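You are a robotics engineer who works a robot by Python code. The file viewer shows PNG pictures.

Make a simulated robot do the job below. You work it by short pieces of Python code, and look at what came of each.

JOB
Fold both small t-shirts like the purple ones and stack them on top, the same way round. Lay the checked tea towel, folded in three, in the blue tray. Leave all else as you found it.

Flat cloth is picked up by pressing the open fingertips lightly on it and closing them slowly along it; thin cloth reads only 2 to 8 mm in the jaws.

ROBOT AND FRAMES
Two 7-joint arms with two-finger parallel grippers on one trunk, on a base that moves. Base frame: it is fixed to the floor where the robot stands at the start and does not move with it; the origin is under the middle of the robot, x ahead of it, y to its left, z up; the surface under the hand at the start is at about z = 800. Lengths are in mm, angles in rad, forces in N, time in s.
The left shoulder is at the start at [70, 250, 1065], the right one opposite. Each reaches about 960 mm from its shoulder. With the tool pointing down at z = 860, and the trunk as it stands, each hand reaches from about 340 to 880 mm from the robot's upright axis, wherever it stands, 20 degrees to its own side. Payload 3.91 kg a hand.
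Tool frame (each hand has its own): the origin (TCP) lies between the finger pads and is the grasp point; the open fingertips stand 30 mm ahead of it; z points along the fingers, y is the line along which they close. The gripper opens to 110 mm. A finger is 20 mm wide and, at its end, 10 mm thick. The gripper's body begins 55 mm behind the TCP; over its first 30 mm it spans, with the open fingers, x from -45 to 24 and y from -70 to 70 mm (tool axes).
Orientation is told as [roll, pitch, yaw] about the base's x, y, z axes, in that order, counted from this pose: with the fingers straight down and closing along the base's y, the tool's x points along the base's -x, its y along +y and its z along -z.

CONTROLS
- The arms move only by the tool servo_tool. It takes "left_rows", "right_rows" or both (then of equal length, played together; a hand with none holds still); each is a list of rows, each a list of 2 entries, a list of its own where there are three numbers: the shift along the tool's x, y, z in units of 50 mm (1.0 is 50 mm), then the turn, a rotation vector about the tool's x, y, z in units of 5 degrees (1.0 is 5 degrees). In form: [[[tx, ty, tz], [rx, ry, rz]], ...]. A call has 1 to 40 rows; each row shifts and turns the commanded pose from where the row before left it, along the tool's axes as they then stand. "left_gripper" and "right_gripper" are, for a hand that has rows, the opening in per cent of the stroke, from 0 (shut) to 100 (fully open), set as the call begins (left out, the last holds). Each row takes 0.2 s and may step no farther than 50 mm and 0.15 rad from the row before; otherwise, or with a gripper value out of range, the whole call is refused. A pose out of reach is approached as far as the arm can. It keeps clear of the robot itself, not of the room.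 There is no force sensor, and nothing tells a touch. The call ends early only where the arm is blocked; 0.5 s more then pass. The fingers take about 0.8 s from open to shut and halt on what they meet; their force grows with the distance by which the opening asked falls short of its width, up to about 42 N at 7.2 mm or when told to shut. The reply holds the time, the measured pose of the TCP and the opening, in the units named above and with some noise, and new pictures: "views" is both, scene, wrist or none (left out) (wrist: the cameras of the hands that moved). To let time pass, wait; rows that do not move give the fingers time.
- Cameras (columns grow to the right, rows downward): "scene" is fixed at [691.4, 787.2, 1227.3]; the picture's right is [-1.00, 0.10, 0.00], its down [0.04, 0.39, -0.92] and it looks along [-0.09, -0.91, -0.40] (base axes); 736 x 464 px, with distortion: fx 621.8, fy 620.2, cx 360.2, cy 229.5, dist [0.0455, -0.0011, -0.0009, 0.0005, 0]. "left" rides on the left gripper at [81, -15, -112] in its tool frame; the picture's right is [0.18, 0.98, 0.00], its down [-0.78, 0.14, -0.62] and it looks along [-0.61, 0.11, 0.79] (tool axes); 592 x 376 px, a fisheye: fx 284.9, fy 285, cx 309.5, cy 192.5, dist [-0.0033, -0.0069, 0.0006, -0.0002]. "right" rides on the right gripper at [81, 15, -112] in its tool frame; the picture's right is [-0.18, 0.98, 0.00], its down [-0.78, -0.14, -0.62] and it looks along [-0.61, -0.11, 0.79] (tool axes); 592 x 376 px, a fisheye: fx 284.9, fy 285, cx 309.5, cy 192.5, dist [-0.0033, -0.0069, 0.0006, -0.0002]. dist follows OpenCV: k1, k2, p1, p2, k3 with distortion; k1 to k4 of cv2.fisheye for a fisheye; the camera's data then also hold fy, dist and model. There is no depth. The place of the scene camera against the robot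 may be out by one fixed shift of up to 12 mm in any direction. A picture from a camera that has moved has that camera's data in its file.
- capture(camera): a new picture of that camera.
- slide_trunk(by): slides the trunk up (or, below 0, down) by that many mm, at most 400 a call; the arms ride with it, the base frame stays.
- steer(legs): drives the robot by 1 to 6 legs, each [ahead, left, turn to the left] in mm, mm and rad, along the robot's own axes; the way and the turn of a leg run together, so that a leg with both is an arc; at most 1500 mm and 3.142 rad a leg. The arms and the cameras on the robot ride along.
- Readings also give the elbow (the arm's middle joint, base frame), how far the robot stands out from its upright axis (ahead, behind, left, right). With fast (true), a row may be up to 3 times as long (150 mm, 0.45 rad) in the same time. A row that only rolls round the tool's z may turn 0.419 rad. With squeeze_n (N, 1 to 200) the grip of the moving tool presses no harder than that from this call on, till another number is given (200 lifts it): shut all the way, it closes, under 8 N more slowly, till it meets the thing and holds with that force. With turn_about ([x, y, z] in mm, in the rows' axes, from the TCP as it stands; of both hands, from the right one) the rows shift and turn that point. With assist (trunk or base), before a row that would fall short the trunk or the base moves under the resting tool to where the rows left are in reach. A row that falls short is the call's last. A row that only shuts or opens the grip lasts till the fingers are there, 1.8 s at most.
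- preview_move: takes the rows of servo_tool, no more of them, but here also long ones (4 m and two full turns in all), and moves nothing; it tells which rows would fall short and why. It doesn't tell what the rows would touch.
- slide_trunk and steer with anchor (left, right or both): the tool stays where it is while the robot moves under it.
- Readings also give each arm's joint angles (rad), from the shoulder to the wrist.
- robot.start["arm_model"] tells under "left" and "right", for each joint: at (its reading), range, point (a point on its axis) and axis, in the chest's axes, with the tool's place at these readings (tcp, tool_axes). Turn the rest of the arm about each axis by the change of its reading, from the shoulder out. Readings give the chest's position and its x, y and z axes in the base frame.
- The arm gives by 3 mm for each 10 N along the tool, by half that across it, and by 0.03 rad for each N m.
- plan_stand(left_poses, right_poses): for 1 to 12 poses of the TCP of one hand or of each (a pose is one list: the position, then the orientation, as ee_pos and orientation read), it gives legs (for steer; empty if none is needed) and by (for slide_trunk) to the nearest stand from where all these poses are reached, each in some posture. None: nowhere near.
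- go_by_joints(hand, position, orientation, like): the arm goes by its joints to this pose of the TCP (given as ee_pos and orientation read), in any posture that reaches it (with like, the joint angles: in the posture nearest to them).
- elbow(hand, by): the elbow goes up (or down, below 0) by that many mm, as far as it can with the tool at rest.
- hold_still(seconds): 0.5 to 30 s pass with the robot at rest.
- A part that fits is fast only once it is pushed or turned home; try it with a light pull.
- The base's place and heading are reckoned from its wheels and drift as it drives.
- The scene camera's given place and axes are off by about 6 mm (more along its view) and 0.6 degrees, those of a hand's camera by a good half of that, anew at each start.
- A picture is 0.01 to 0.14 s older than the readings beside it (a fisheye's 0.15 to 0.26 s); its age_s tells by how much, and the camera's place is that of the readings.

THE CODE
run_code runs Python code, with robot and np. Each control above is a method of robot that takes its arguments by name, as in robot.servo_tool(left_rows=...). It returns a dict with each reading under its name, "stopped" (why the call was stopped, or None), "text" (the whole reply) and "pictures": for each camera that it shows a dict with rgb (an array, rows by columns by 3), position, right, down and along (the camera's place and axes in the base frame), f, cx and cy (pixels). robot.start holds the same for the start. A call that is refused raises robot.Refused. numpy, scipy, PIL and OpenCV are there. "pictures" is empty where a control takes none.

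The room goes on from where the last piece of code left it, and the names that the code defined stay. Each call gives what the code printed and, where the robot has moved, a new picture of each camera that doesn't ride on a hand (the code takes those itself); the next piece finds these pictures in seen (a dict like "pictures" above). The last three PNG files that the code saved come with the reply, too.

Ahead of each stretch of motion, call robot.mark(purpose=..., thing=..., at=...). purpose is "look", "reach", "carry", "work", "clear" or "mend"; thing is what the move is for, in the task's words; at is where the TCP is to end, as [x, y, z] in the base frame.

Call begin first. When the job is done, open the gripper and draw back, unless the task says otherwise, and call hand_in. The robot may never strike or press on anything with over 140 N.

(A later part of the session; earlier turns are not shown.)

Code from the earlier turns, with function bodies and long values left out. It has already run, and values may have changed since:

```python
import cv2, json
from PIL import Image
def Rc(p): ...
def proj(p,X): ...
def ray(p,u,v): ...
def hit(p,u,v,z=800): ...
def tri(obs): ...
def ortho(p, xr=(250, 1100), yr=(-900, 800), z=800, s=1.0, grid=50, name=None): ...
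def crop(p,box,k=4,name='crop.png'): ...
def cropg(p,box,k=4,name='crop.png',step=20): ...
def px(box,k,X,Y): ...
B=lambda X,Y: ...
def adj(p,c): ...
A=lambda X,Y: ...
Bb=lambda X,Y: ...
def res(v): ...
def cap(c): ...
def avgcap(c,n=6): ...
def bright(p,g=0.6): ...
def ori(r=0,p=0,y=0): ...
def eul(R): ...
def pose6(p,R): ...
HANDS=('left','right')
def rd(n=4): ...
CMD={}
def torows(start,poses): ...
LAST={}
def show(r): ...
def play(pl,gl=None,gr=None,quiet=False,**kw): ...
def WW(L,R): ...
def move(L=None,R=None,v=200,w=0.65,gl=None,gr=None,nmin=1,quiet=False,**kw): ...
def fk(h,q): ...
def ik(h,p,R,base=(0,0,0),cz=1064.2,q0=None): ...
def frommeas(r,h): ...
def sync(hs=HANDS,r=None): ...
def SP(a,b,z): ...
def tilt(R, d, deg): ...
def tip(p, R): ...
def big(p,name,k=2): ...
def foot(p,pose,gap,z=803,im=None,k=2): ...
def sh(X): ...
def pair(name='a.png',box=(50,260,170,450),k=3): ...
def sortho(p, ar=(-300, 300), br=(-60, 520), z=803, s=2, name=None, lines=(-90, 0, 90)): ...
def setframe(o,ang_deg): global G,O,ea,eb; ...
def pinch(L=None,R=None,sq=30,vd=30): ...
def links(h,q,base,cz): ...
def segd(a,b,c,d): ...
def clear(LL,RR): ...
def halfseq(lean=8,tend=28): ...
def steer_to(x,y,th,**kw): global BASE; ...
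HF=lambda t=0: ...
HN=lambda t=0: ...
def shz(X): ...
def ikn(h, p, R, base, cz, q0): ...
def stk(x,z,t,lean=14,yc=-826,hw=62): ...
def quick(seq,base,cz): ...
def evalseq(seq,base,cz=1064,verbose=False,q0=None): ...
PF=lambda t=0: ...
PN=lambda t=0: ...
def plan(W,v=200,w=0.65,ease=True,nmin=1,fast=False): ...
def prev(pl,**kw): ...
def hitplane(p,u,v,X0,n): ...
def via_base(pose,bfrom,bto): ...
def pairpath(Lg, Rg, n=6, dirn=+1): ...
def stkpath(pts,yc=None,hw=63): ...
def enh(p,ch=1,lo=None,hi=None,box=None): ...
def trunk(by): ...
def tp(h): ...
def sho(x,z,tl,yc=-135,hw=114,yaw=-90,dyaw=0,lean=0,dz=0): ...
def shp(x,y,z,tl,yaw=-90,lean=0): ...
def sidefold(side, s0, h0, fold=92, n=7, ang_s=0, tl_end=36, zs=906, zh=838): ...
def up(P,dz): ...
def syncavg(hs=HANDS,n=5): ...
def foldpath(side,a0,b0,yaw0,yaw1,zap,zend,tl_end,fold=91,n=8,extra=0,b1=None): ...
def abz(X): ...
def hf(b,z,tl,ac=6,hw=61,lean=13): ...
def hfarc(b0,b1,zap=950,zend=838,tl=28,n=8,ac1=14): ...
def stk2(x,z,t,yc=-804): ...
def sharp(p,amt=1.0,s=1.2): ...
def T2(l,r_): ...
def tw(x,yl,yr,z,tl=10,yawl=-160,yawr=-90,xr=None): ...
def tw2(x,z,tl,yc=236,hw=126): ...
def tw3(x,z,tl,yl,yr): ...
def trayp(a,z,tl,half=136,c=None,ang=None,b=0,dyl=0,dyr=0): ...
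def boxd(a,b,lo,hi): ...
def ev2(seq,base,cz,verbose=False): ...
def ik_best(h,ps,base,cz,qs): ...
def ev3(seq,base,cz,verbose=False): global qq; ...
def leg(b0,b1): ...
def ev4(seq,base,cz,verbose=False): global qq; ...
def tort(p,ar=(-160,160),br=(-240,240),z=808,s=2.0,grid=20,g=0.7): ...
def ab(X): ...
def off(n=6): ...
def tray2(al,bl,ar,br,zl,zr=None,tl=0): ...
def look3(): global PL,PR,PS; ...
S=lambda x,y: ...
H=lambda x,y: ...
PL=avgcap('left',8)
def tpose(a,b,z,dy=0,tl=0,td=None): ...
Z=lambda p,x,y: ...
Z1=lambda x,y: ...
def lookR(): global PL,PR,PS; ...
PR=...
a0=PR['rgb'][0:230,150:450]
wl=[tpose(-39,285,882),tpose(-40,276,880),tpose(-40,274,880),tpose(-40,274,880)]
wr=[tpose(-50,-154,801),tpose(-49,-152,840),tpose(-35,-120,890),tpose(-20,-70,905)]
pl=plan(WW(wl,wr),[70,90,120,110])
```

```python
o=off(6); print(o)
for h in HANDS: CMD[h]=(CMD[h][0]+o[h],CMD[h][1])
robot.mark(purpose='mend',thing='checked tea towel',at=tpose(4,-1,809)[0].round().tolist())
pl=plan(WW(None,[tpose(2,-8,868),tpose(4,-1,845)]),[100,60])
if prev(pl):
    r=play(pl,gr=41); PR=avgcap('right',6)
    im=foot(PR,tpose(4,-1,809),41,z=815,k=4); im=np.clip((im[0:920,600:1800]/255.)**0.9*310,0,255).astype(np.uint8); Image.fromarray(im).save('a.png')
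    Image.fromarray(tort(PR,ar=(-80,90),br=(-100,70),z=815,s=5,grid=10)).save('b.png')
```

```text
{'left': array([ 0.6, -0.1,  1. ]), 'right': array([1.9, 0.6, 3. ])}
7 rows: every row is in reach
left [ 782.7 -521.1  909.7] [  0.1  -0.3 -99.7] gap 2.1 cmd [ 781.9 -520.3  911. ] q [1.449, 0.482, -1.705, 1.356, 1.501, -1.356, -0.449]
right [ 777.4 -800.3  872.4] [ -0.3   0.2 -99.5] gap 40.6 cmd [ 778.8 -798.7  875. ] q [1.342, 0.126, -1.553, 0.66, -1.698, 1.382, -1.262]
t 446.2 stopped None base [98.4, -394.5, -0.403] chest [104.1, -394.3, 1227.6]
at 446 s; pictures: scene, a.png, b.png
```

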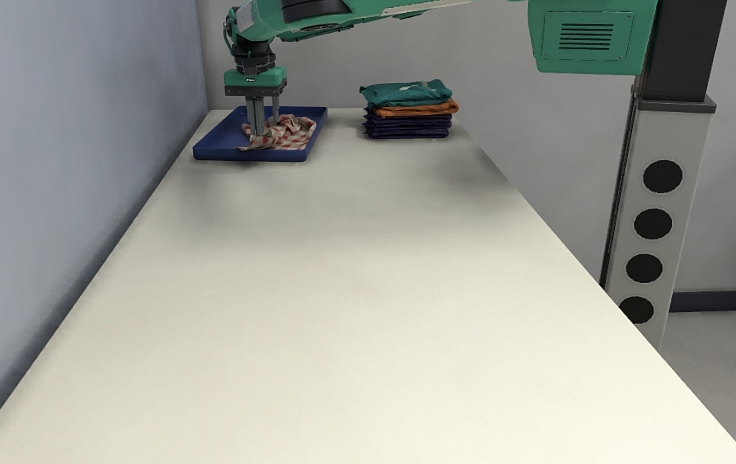

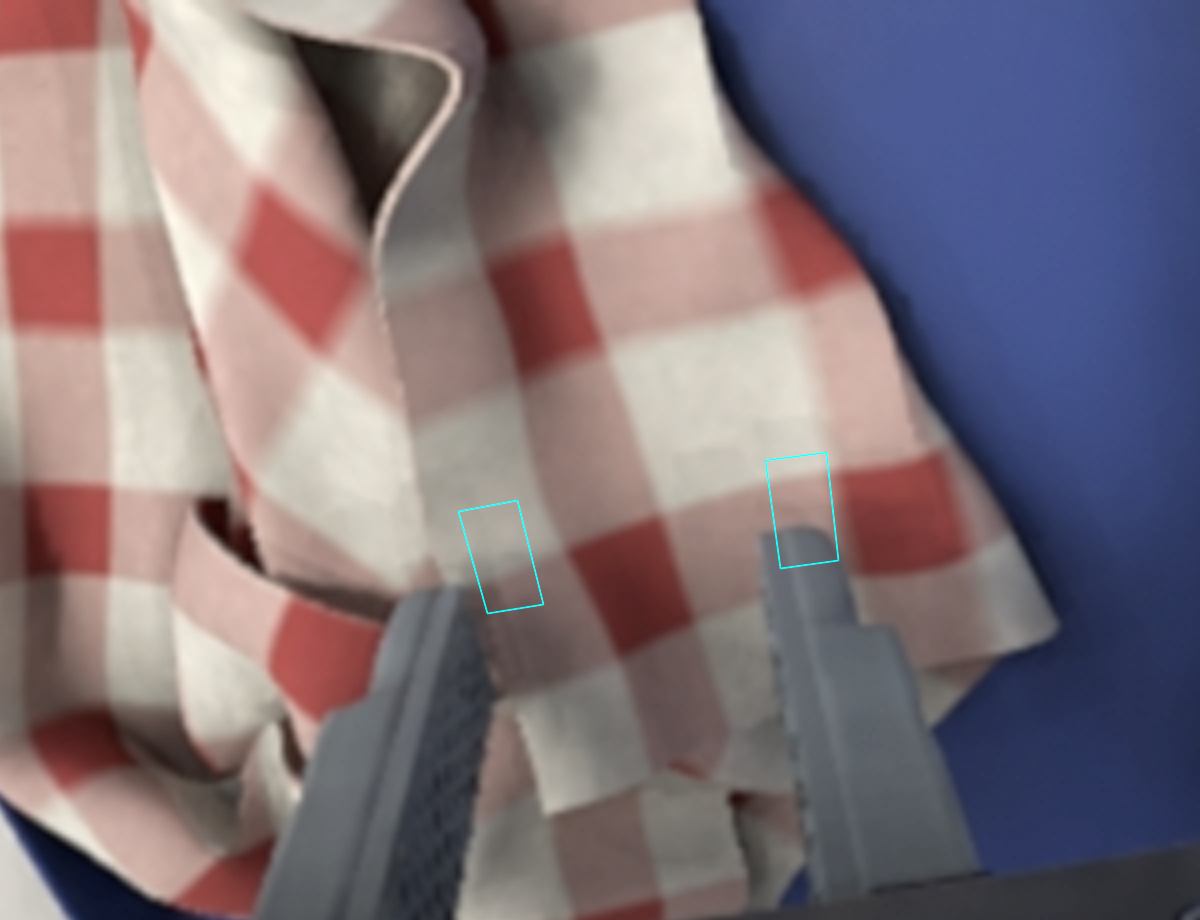

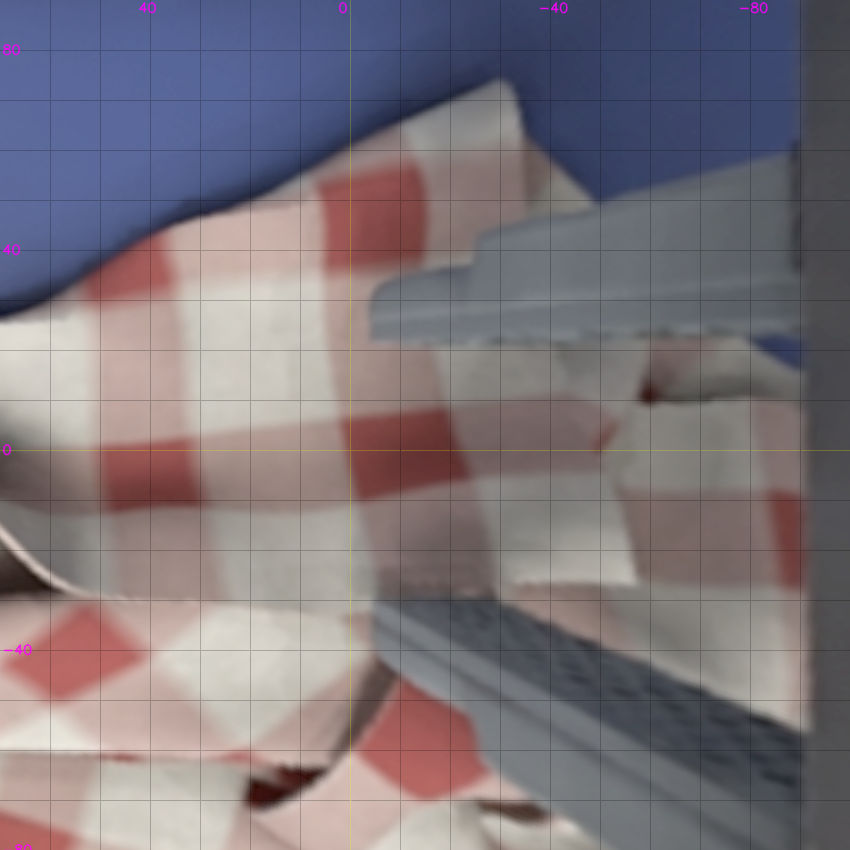

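```python
PR=avgcap('right',20); PS=avgcap('scene',14)
im=cv2.resize(np.clip((PR['rgb'][155:230,268:358]/255.)**0.8*330,0,255).astype(np.uint8),None,fx=13,fy=13,interpolation=cv2.INTER_LANCZOS4)
Image.fromarray(cv2.addWeighted(im,2.0,cv2.GaussianBlur(im,(0,0),12),-1.0,0)).save('a.png')
im=np.clip((PS['rgb'][100:160,235:325]/255.)**0.7*300,0,255).astype(np.uint8); im=cv2.resize(im,None,fx=13,fy=13,interpolation=cv2.INTER_LANCZOS4)
Image.fromarray(cv2.addWeighted(im,1.7,cv2.GaussianBlur(im,(0,0),9),-0.7,0)).save('c.png')
```

```text
at 446 s; pictures: a.png, c.png
```

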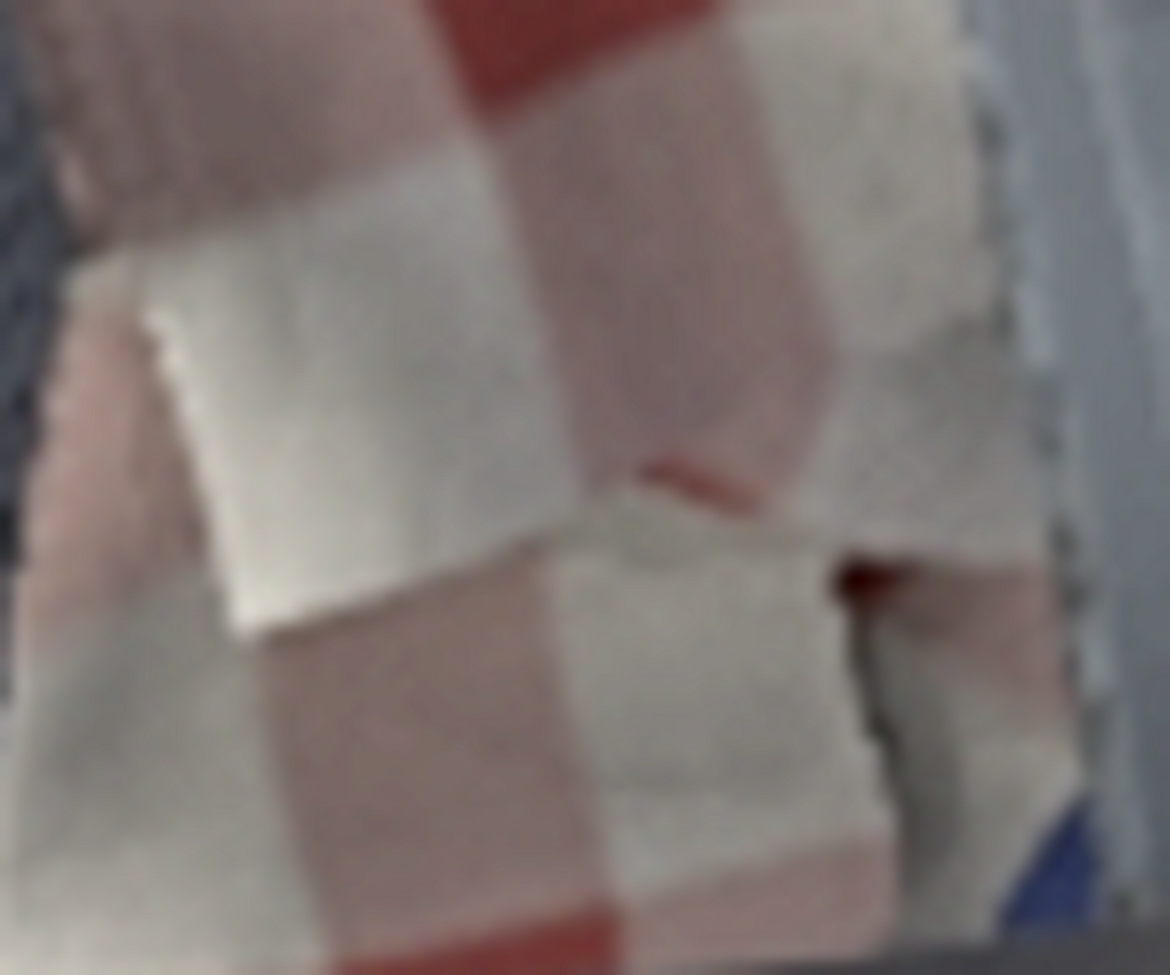

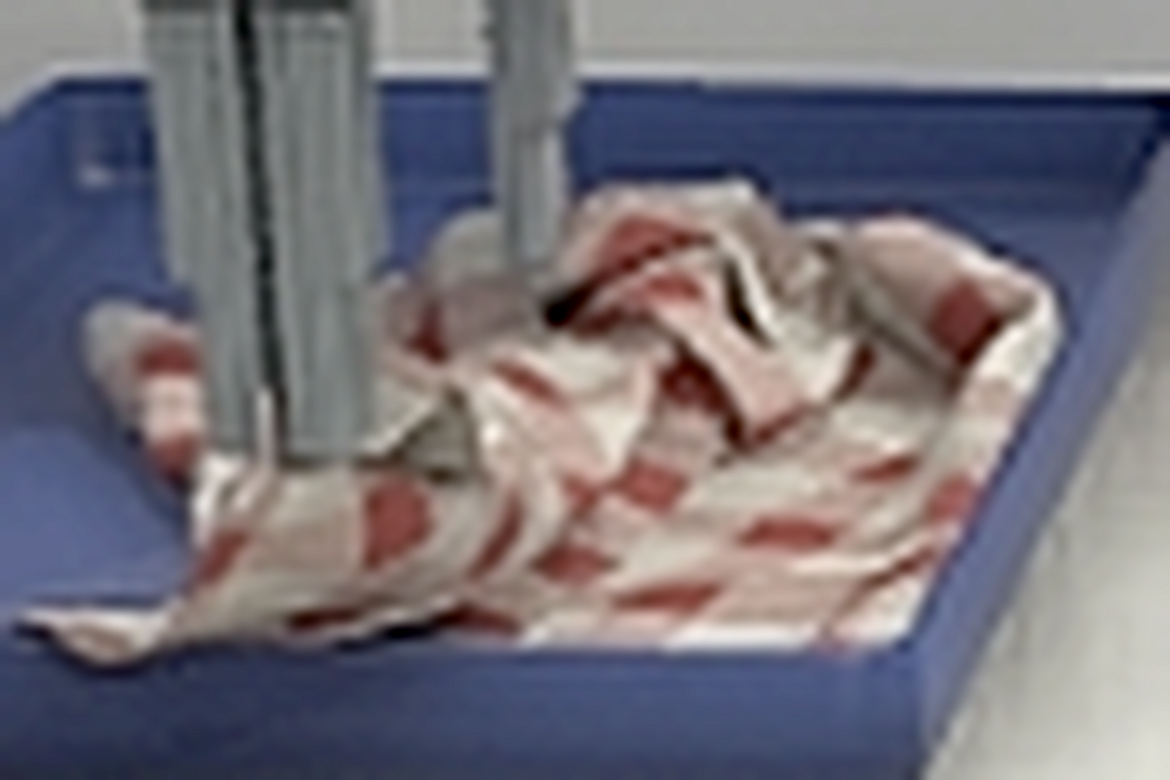

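```python
wr=tpose(0,8,807.5)
robot.mark(purpose='mend',thing='checked tea towel',at=wr[0].round().tolist())
pl=plan(WW(None,[tpose(0,8,832),wr]),[40,35])
if prev(pl):
    r=play(pl,gr=43,quiet=True); o=off(5); print(o)
    PR=avgcap('right',6)
    im=cv2.resize(np.clip((PR['rgb'][0:230,150:450]/255.)**0.9*310,0,255).astype(np.uint8),None,fx=4,fy=4,interpolation=cv2.INTER_LANCZOS4); Image.fromarray(im).save('a.png')
```

```text
7 rows: every row is in reach
{'left': array([-0.1,  0.3, -0.5]), 'right': array([-0.6, -0.6,  1.2])}
at 448 s; pictures: scene, a.png
```

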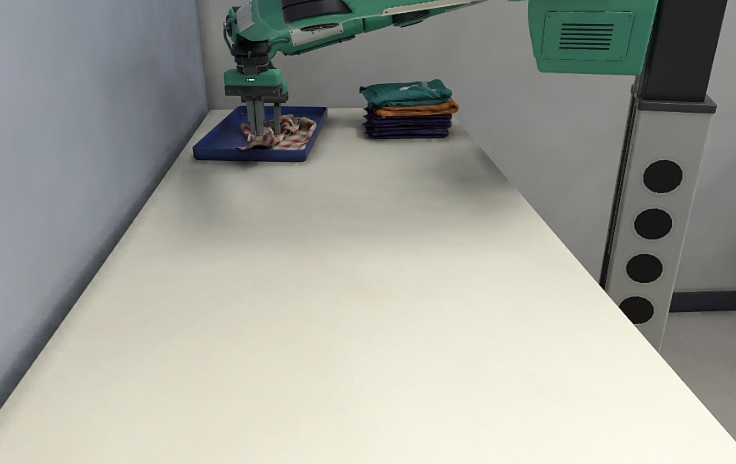

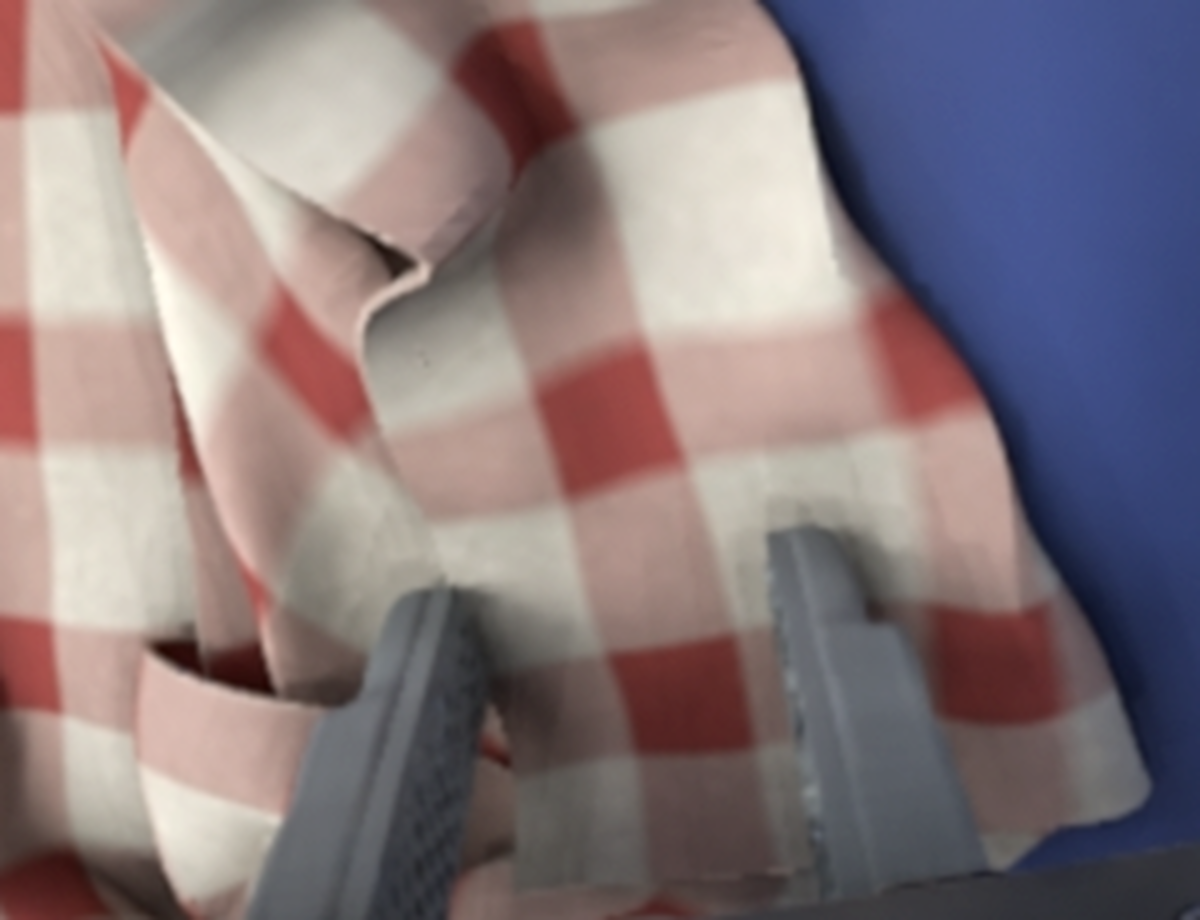

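```python
wr=tpose(7.5,9,806.5)
robot.mark(purpose='mend',thing='checked tea towel',at=wr[0].round().tolist())
move(R=[tpose(3,8.5,819)],v=40,quiet=True)
move(R=[tpose(7.5,9,818),wr],v=[25,30],gr=53,quiet=True); print(off(4))
PR=avgcap('right',4); a0=PR['rgb'][0:230,150:450]
r=move(R=[wr],gr=1.0,nmin=4,squeeze_n=15)
PR=avgcap('right',4)
Image.fromarray(cv2.resize(np.clip((np.hstack([a0,PR['rgb'][0:230,150:450]])/255.)**0.9*310,0,255).astype(np.uint8),None,fx=2.4,fy=2.4,interpolation=cv2.INTER_CUBIC)).save('b.png')
```

```text
{'left': array([ 0.1,  0.1, -0.7]), 'right': array([-0.3, -3.1,  1.7])}
left [ 782.3 -521.1  909. ] [  0.1  -0.2 -99.8] gap 2.1 cmd [ 781.9 -520.3  911. ] q [1.449, 0.482, -1.705, 1.354, 1.503, -1.356, -0.45]
right [ 783.1 -790.8  837. ] [  0.    0.3 -99.5] gap 0.2 cmd [ 783.9 -789.4  836.5] q [1.299, 0.054, -1.562, 0.531, -1.703, 1.326, -1.316]
t 454.9 stopped None base [98.5, -394.5, -0.403] chest [102.8, -393.8, 1227.1]
at 455 s; pictures: scene, b.png
```

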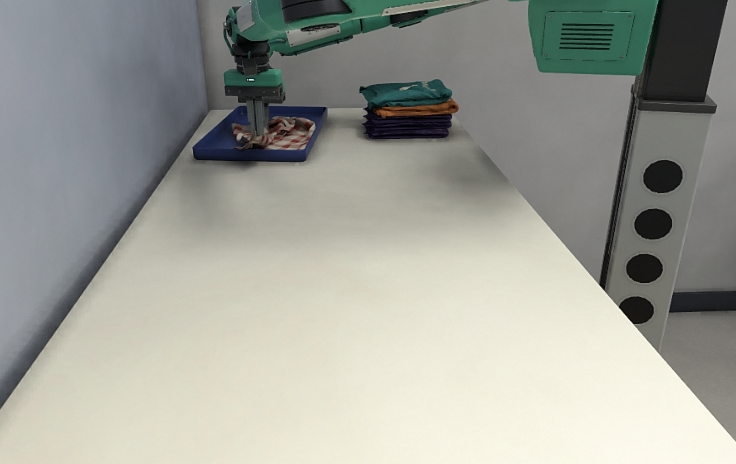

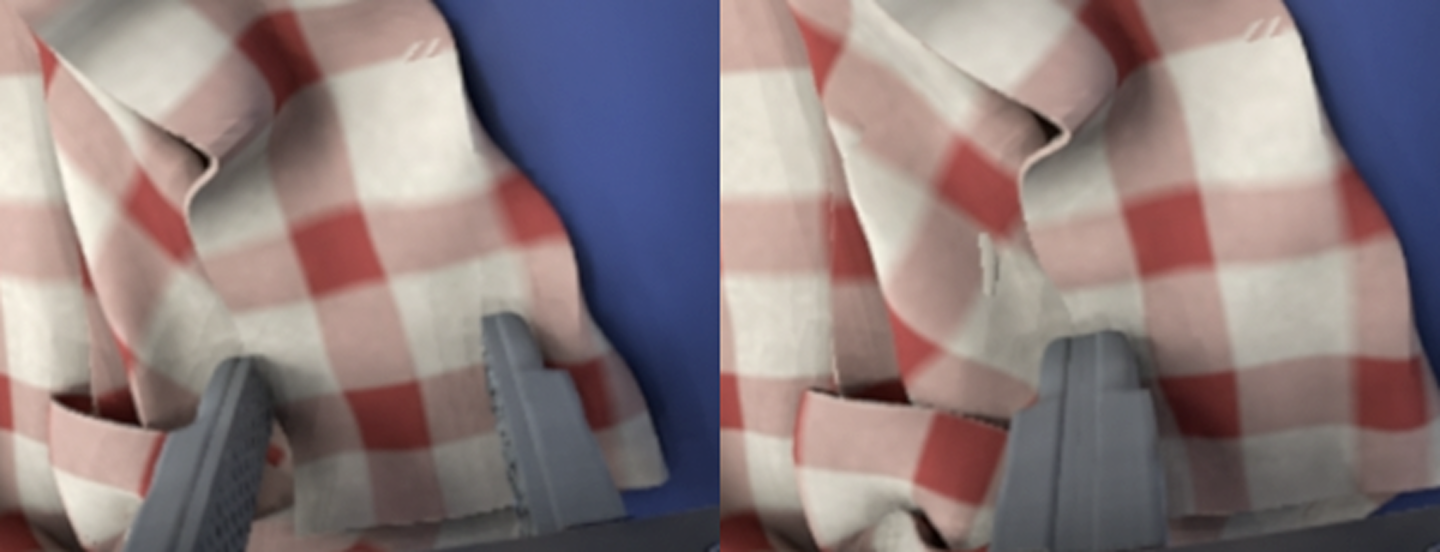

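```python
robot.mark(purpose='mend',thing='checked tea towel',at=tpose(30,9,808)[0].round().tolist())
move(R=[tpose(9,9,826)],v=60,quiet=True)
r=move(R=[tpose(31,10,836,tl=-2.5)],v=60,gr=53,nmin=3); print(off(4))
PR=avgcap('right',8)
im=foot(PR,tpose(31,10,808),53,z=809,k=4); im=np.clip((im[0:920,600:1800]/255.)**0.9*310,0,255).astype(np.uint8); Image.fromarray(im).save('a.png')
Image.fromarray(tort(PR,ar=(-60,120),br=(-80,90),z=810,s=5,grid=10)).save('b.png')
```

```text
left [ 782.7 -521.2  908.8] [  0.   -0.2 -99.6] gap 2.1 cmd [ 781.9 -520.3  911. ] q [1.45, 0.483, -1.705, 1.356, 1.503, -1.356, -0.449]
right [ 800.3 -793.4  858.2] [ -1.9  -0.1 -99.5] gap 52.8 cmd [ 808.5 -792.5  866. ] q [1.333, -0.115, -1.522, 0.192, -1.693, 1.382, -1.492]
t 456.9 stopped None base [98.4, -394.5, -0.403] chest [104.5, -393.8, 1226.5]
{'left': array([ 1.4, -0.4, -0.1]), 'right': array([-7.9,  0.4, -8. ])}
at 457 s; pictures: scene, a.png, b.png
```

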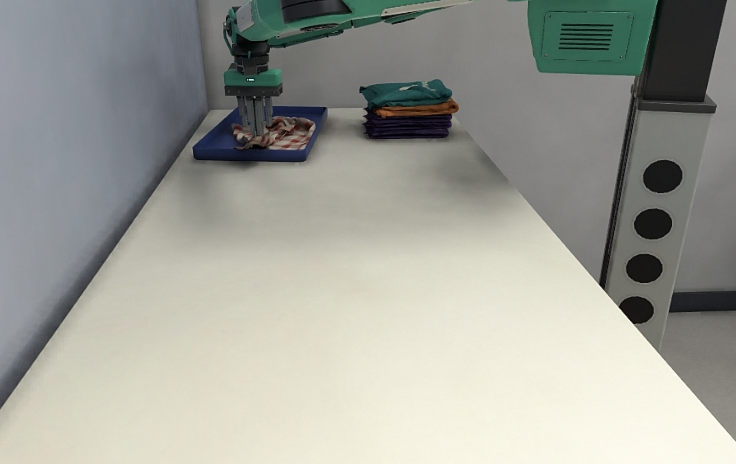

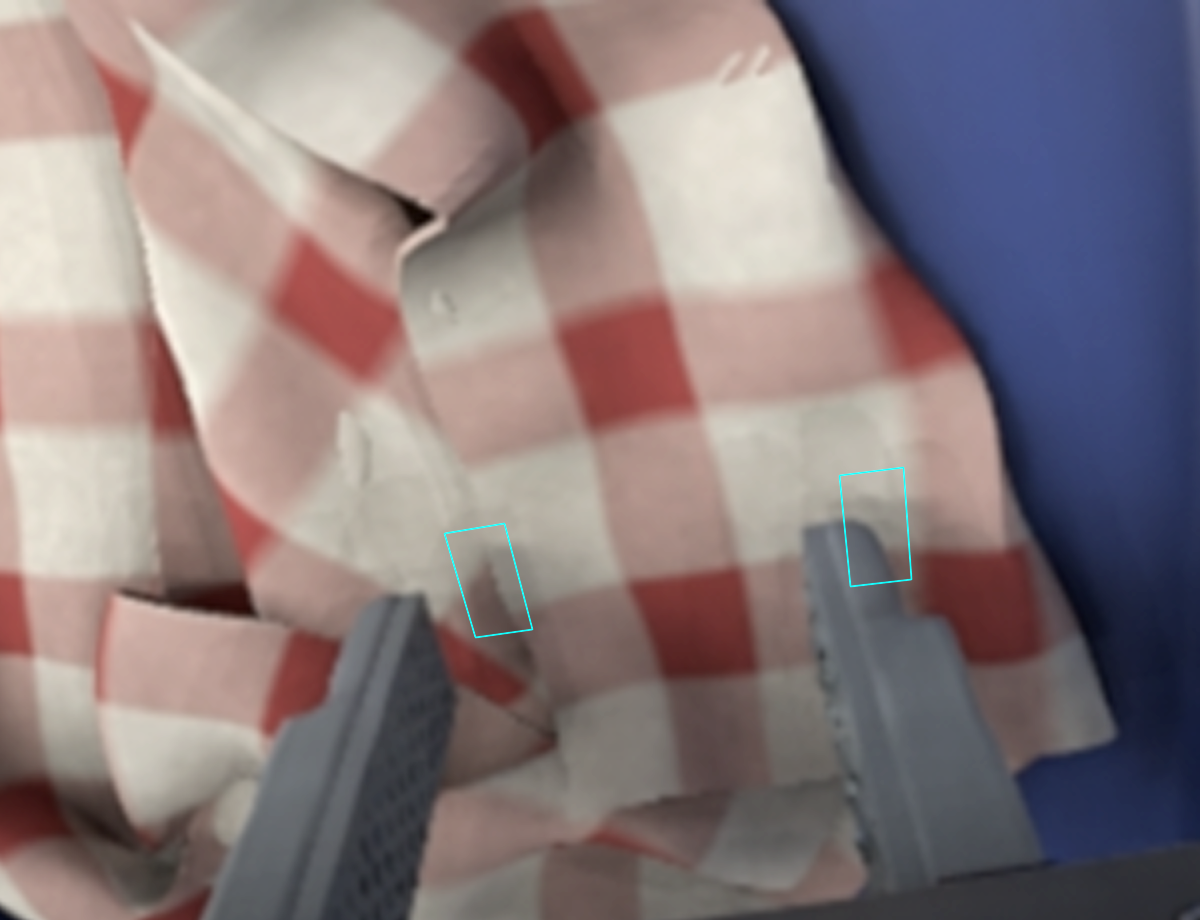

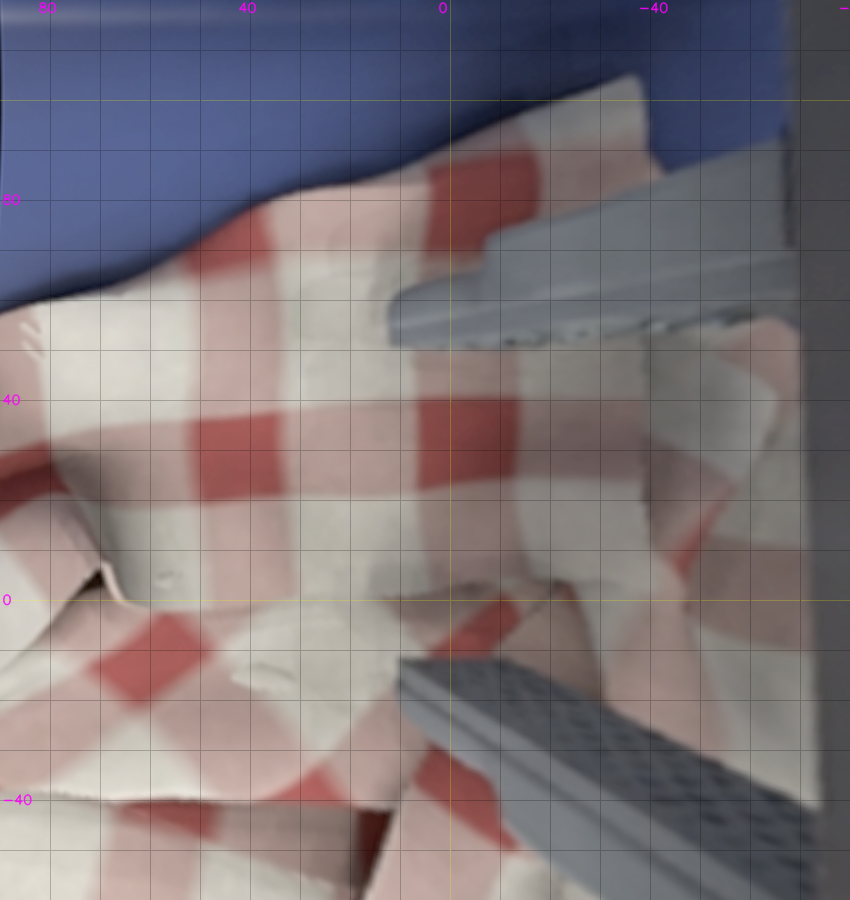

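```python
robot.mark(purpose='mend',thing='checked tea towel',at=tpose(34,6,808)[0].round().tolist())
r=robot.slide_trunk(by=-100,anchor='both'); LAST['r']=r; print(r['stopped'],r['chest position']); sync(); show(r)
o=off(8); print(o)
for h in HANDS: CMD[h]=(CMD[h][0]+o[h],CMD[h][1])
PR=avgcap('right',8)
wr=tpose(34.5,2,805,tl=-2)
im=foot(PR,wr,52,z=808,k=4); im=np.clip((im[0:920,600:1800]/255.)**0.9*310,0,255).astype(np.uint8); Image.fromarray(im).save('a.png')
prev(plan(WW(None,[tpose(34.5,2,822,tl=-2),wr]),[40,30]))
```

```text
None [104.7, -393.9, 1127.6]
left [ 782.4 -520.8  909.6] [  0.   -0.2 -99.6] gap 2.1 cmd [ 782.4 -520.8  909.6] q [1.592, 0.506, -1.669, 1.408, 1.6, -1.48, -0.438]
right [ 798.2 -792.7  860.3] [ -1.9  -0.1 -99.6] gap 52.8 cmd [ 798.2 -792.7  860.3] q [1.461, 0.059, -1.532, 0.564, -1.651, 1.522, -1.3]
t 459.0 stopped None base [98.4, -394.5, -0.403] chest [104.7, -393.9, 1127.6]
{'left': array([0.9, 0. , 2. ]), 'right': array([-0.2,  0.1,  1.2])}
7 rows: every row is in reach
at 459 s; pictures: scene, a.png
```

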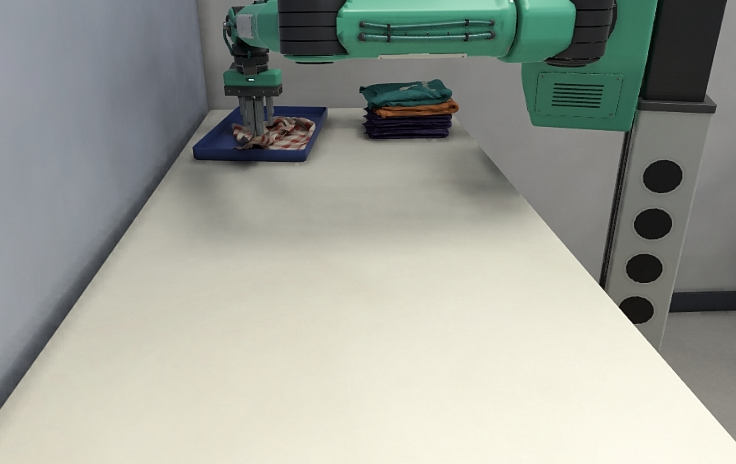

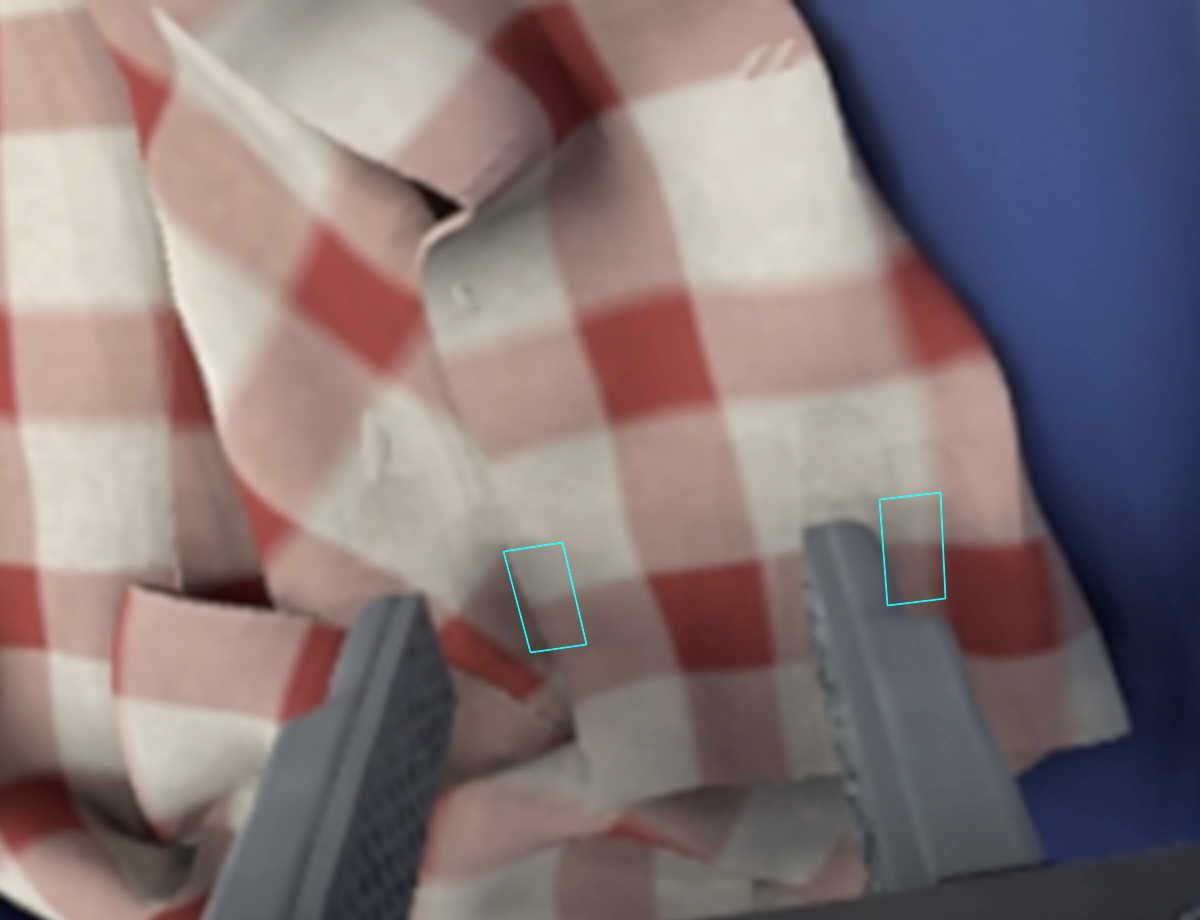

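```python
wr=tpose(35,9,804.5,tl=-2)
robot.mark(purpose='mend',thing='checked tea towel',at=wr[0].round().tolist())
pl=plan(WW(None,[tpose(35,9,822,tl=-2),wr]),[40,30])
if prev(pl):
    play(pl,gr=52,quiet=True); o=off(4); print(o)
    PR=avgcap('right',4); a0=PR['rgb'][0:230,150:450]
    if o['right'][2]>1.8:
        r=move(R=[wr],gr=1.0,nmin=4,squeeze_n=18)
    PR=avgcap('right',4)
    Image.fromarray(cv2.resize(np.clip((np.hstack([a0,PR['rgb'][0:230,150:450]])/255.)**0.9*310,0,255).astype(np.uint8),None,fx=2.4,fy=2.4,interpolation=cv2.INTER_CUBIC)).save('b.png')
```

```text
7 rows: every row is in reach
{'left': array([-0.6,  0.5, -0.7]), 'right': array([3.1, 0. , 2.2])}
left [ 781.9 -520.8  909. ] [  0.   -0.2 -99.6] gap 2.1 cmd [ 783.3 -520.8  911.6] q [1.592, 0.506, -1.67, 1.407, 1.6, -1.48, -0.438]
right [ 813.3 -793.5  836.6] [ -2.    0.  -99.6] gap 2.9 cmd [ 812.  -794.1  834.5] q [1.435, -0.138, -1.491, 0.152, -1.688, 1.482, -1.515]
t 464.7 stopped None base [98.4, -394.5, -0.403] chest [101.9, -393.5, 1127.0]
at 465 s; pictures: scene, b.png
```

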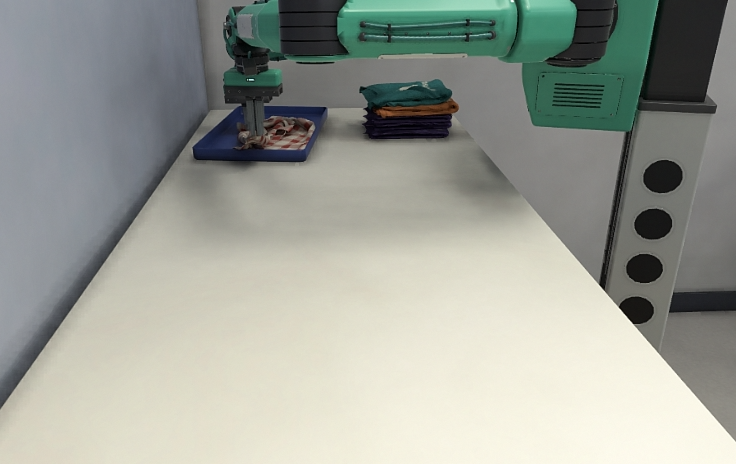

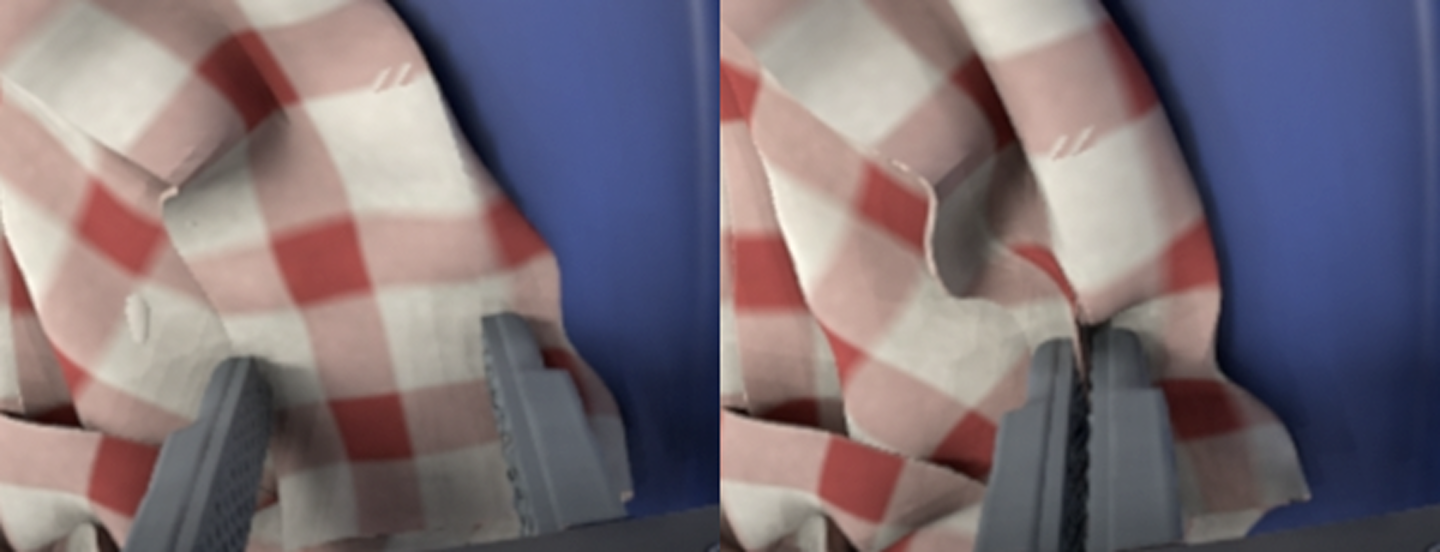

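```python
wl=[tpose(-32,272,895),tpose(-15,240,935,tl=4),tpose(-10,215,985,tl=6)]
wr=[tpose(22,4,850),tpose(0,-45,930,tl=4),tpose(-10,-85,990,tl=6)]
robot.mark(purpose='mend',thing='checked tea towel',at=wl[-1][0].round().tolist())
pl=plan(WW(wl,wr),[70,110,110])
print(np.round([np.linalg.norm((l[0]+30*l[1][:,2])-(r_[0]+30*r_[1][:,2])) for l,r_ in zip(pl['left'],pl['right'])]))
if prev(pl):
    r=play(pl); print(off(3)); look3()
```

```text
[284. 281. 279. 277. 276. 277. 279. 282. 286. 289. 293. 298. 300.]
13 rows: every row is in reach
left [ 797.2 -584.9 1012.9] [  6.    0.1 -99.7] gap 2.1 cmd [ 797.9 -582.8 1014.8] q [1.723, 0.353, -1.62, 1.257, 1.606, -1.574, -0.436]
right [ 747.3 -879.2 1018.8] [  5.8   0.2 -99.5] gap 2.9 cmd [ 747.9 -878.6 1019.8] q [1.637, 0.389, -1.454, 0.97, -1.632, 1.621, -1.229]
t 467.8 stopped None base [98.4, -394.5, -0.403] chest [102.3, -395.8, 1128.2]
{'left': array([-2. , -2.2, -0.9]), 'right': array([-1. , -1.4, -1.6])}
at 468 s; pictures: scene, b.png, c.png, a.png
```

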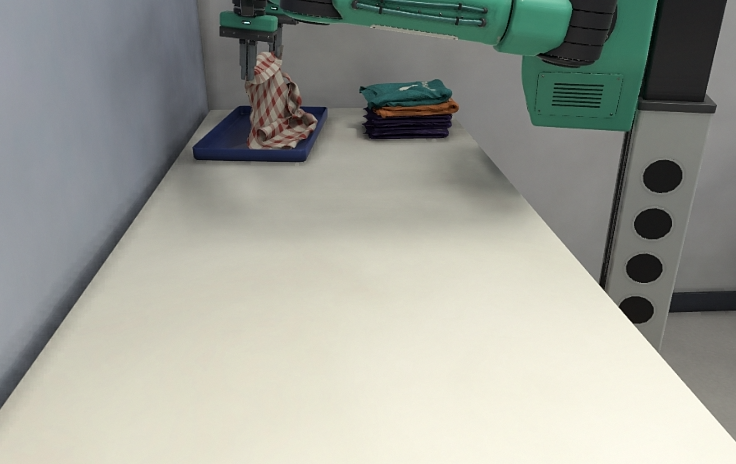

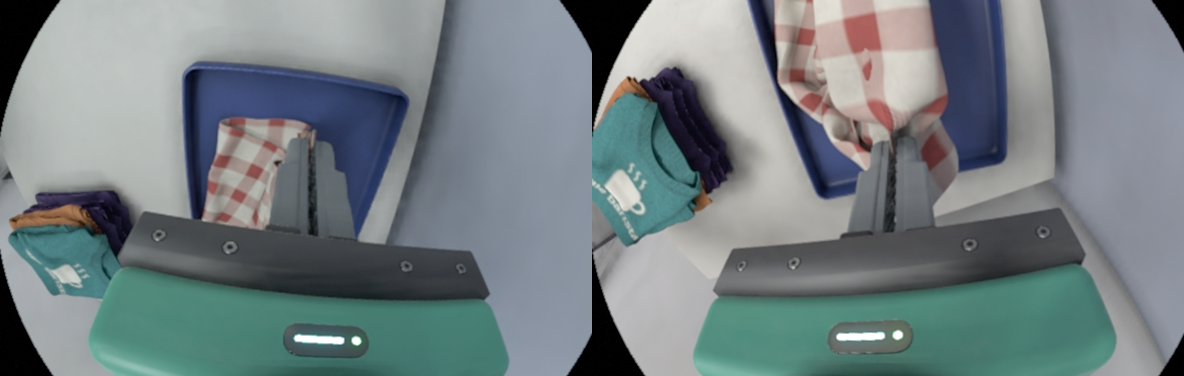

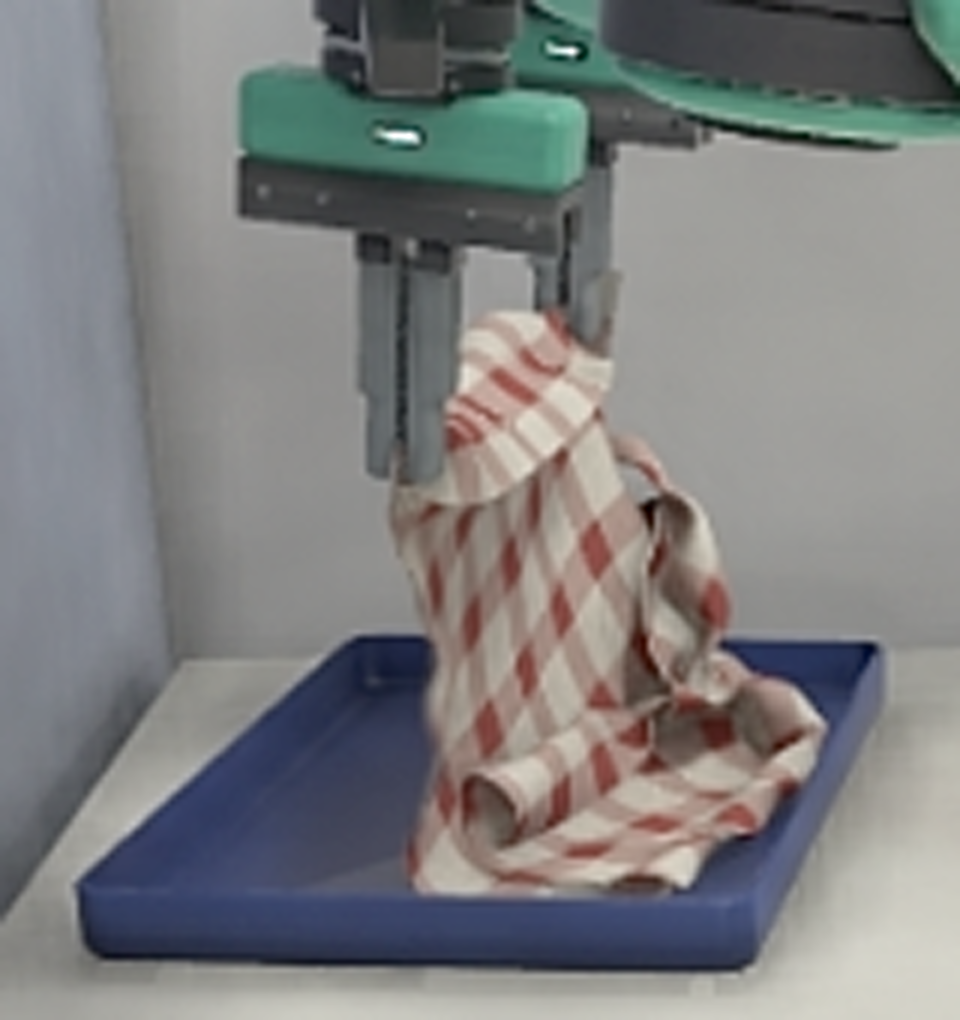

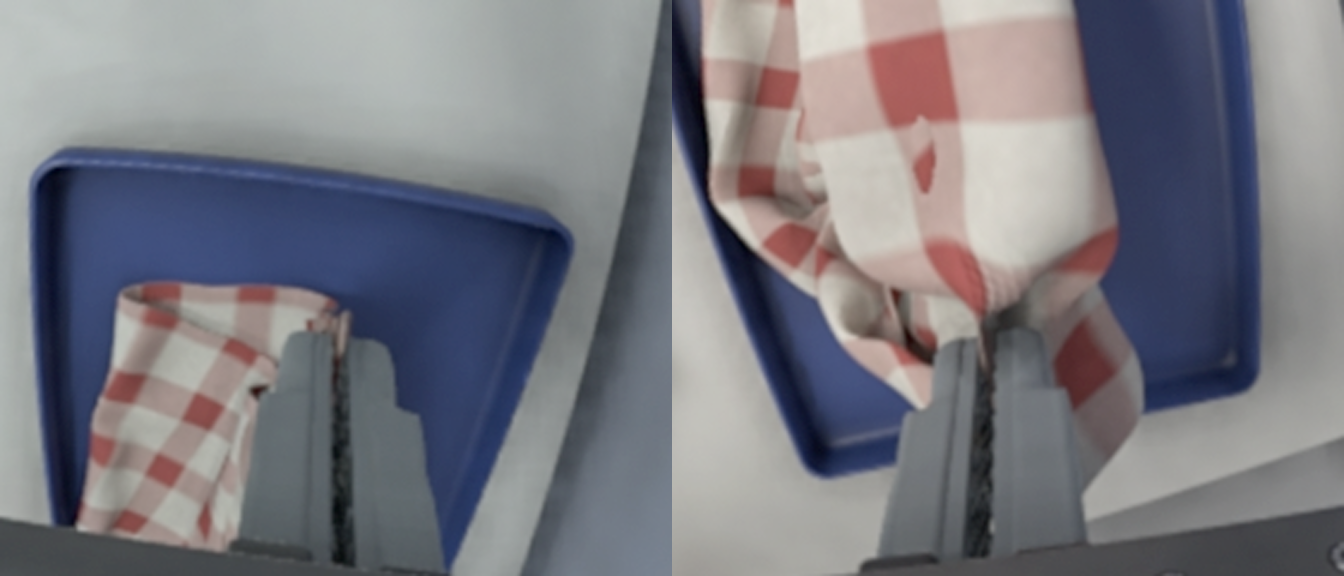

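```python
PS=avgcap('scene',16); PR=avgcap('right',12); PL=avgcap('left',8)
im=np.clip((PS['rgb'][35:160,225:330]/255.)**0.7*300,0,255).astype(np.uint8); im=cv2.resize(im,None,fx=9,fy=9,interpolation=cv2.INTER_LANCZOS4)
Image.fromarray(cv2.addWeighted(im,1.7,cv2.GaussianBlur(im,(0,0),6),-0.7,0)).save('c.png')
im=cv2.resize(np.clip((PR['rgb'][0:210,170:390]/255.)**1.0*310,0,255).astype(np.uint8),None,fx=5,fy=5,interpolation=cv2.INTER_LANCZOS4)
Image.fromarray(cv2.addWeighted(im,1.8,cv2.GaussianBlur(im,(0,0),5),-0.8,0)).save('a.png')
im=cv2.resize(np.clip((PL['rgb'][105:235,190:330]/255.)**0.7*300,0,255).astype(np.uint8),None,fx=7,fy=7,interpolation=cv2.INTER_LANCZOS4)
Image.fromarray(cv2.addWeighted(im,1.8,cv2.GaussianBlur(im,(0,0),6),-0.8,0)).save('b.png')
```

```text
at 468 s; pictures: c.png, a.png, b.png
```

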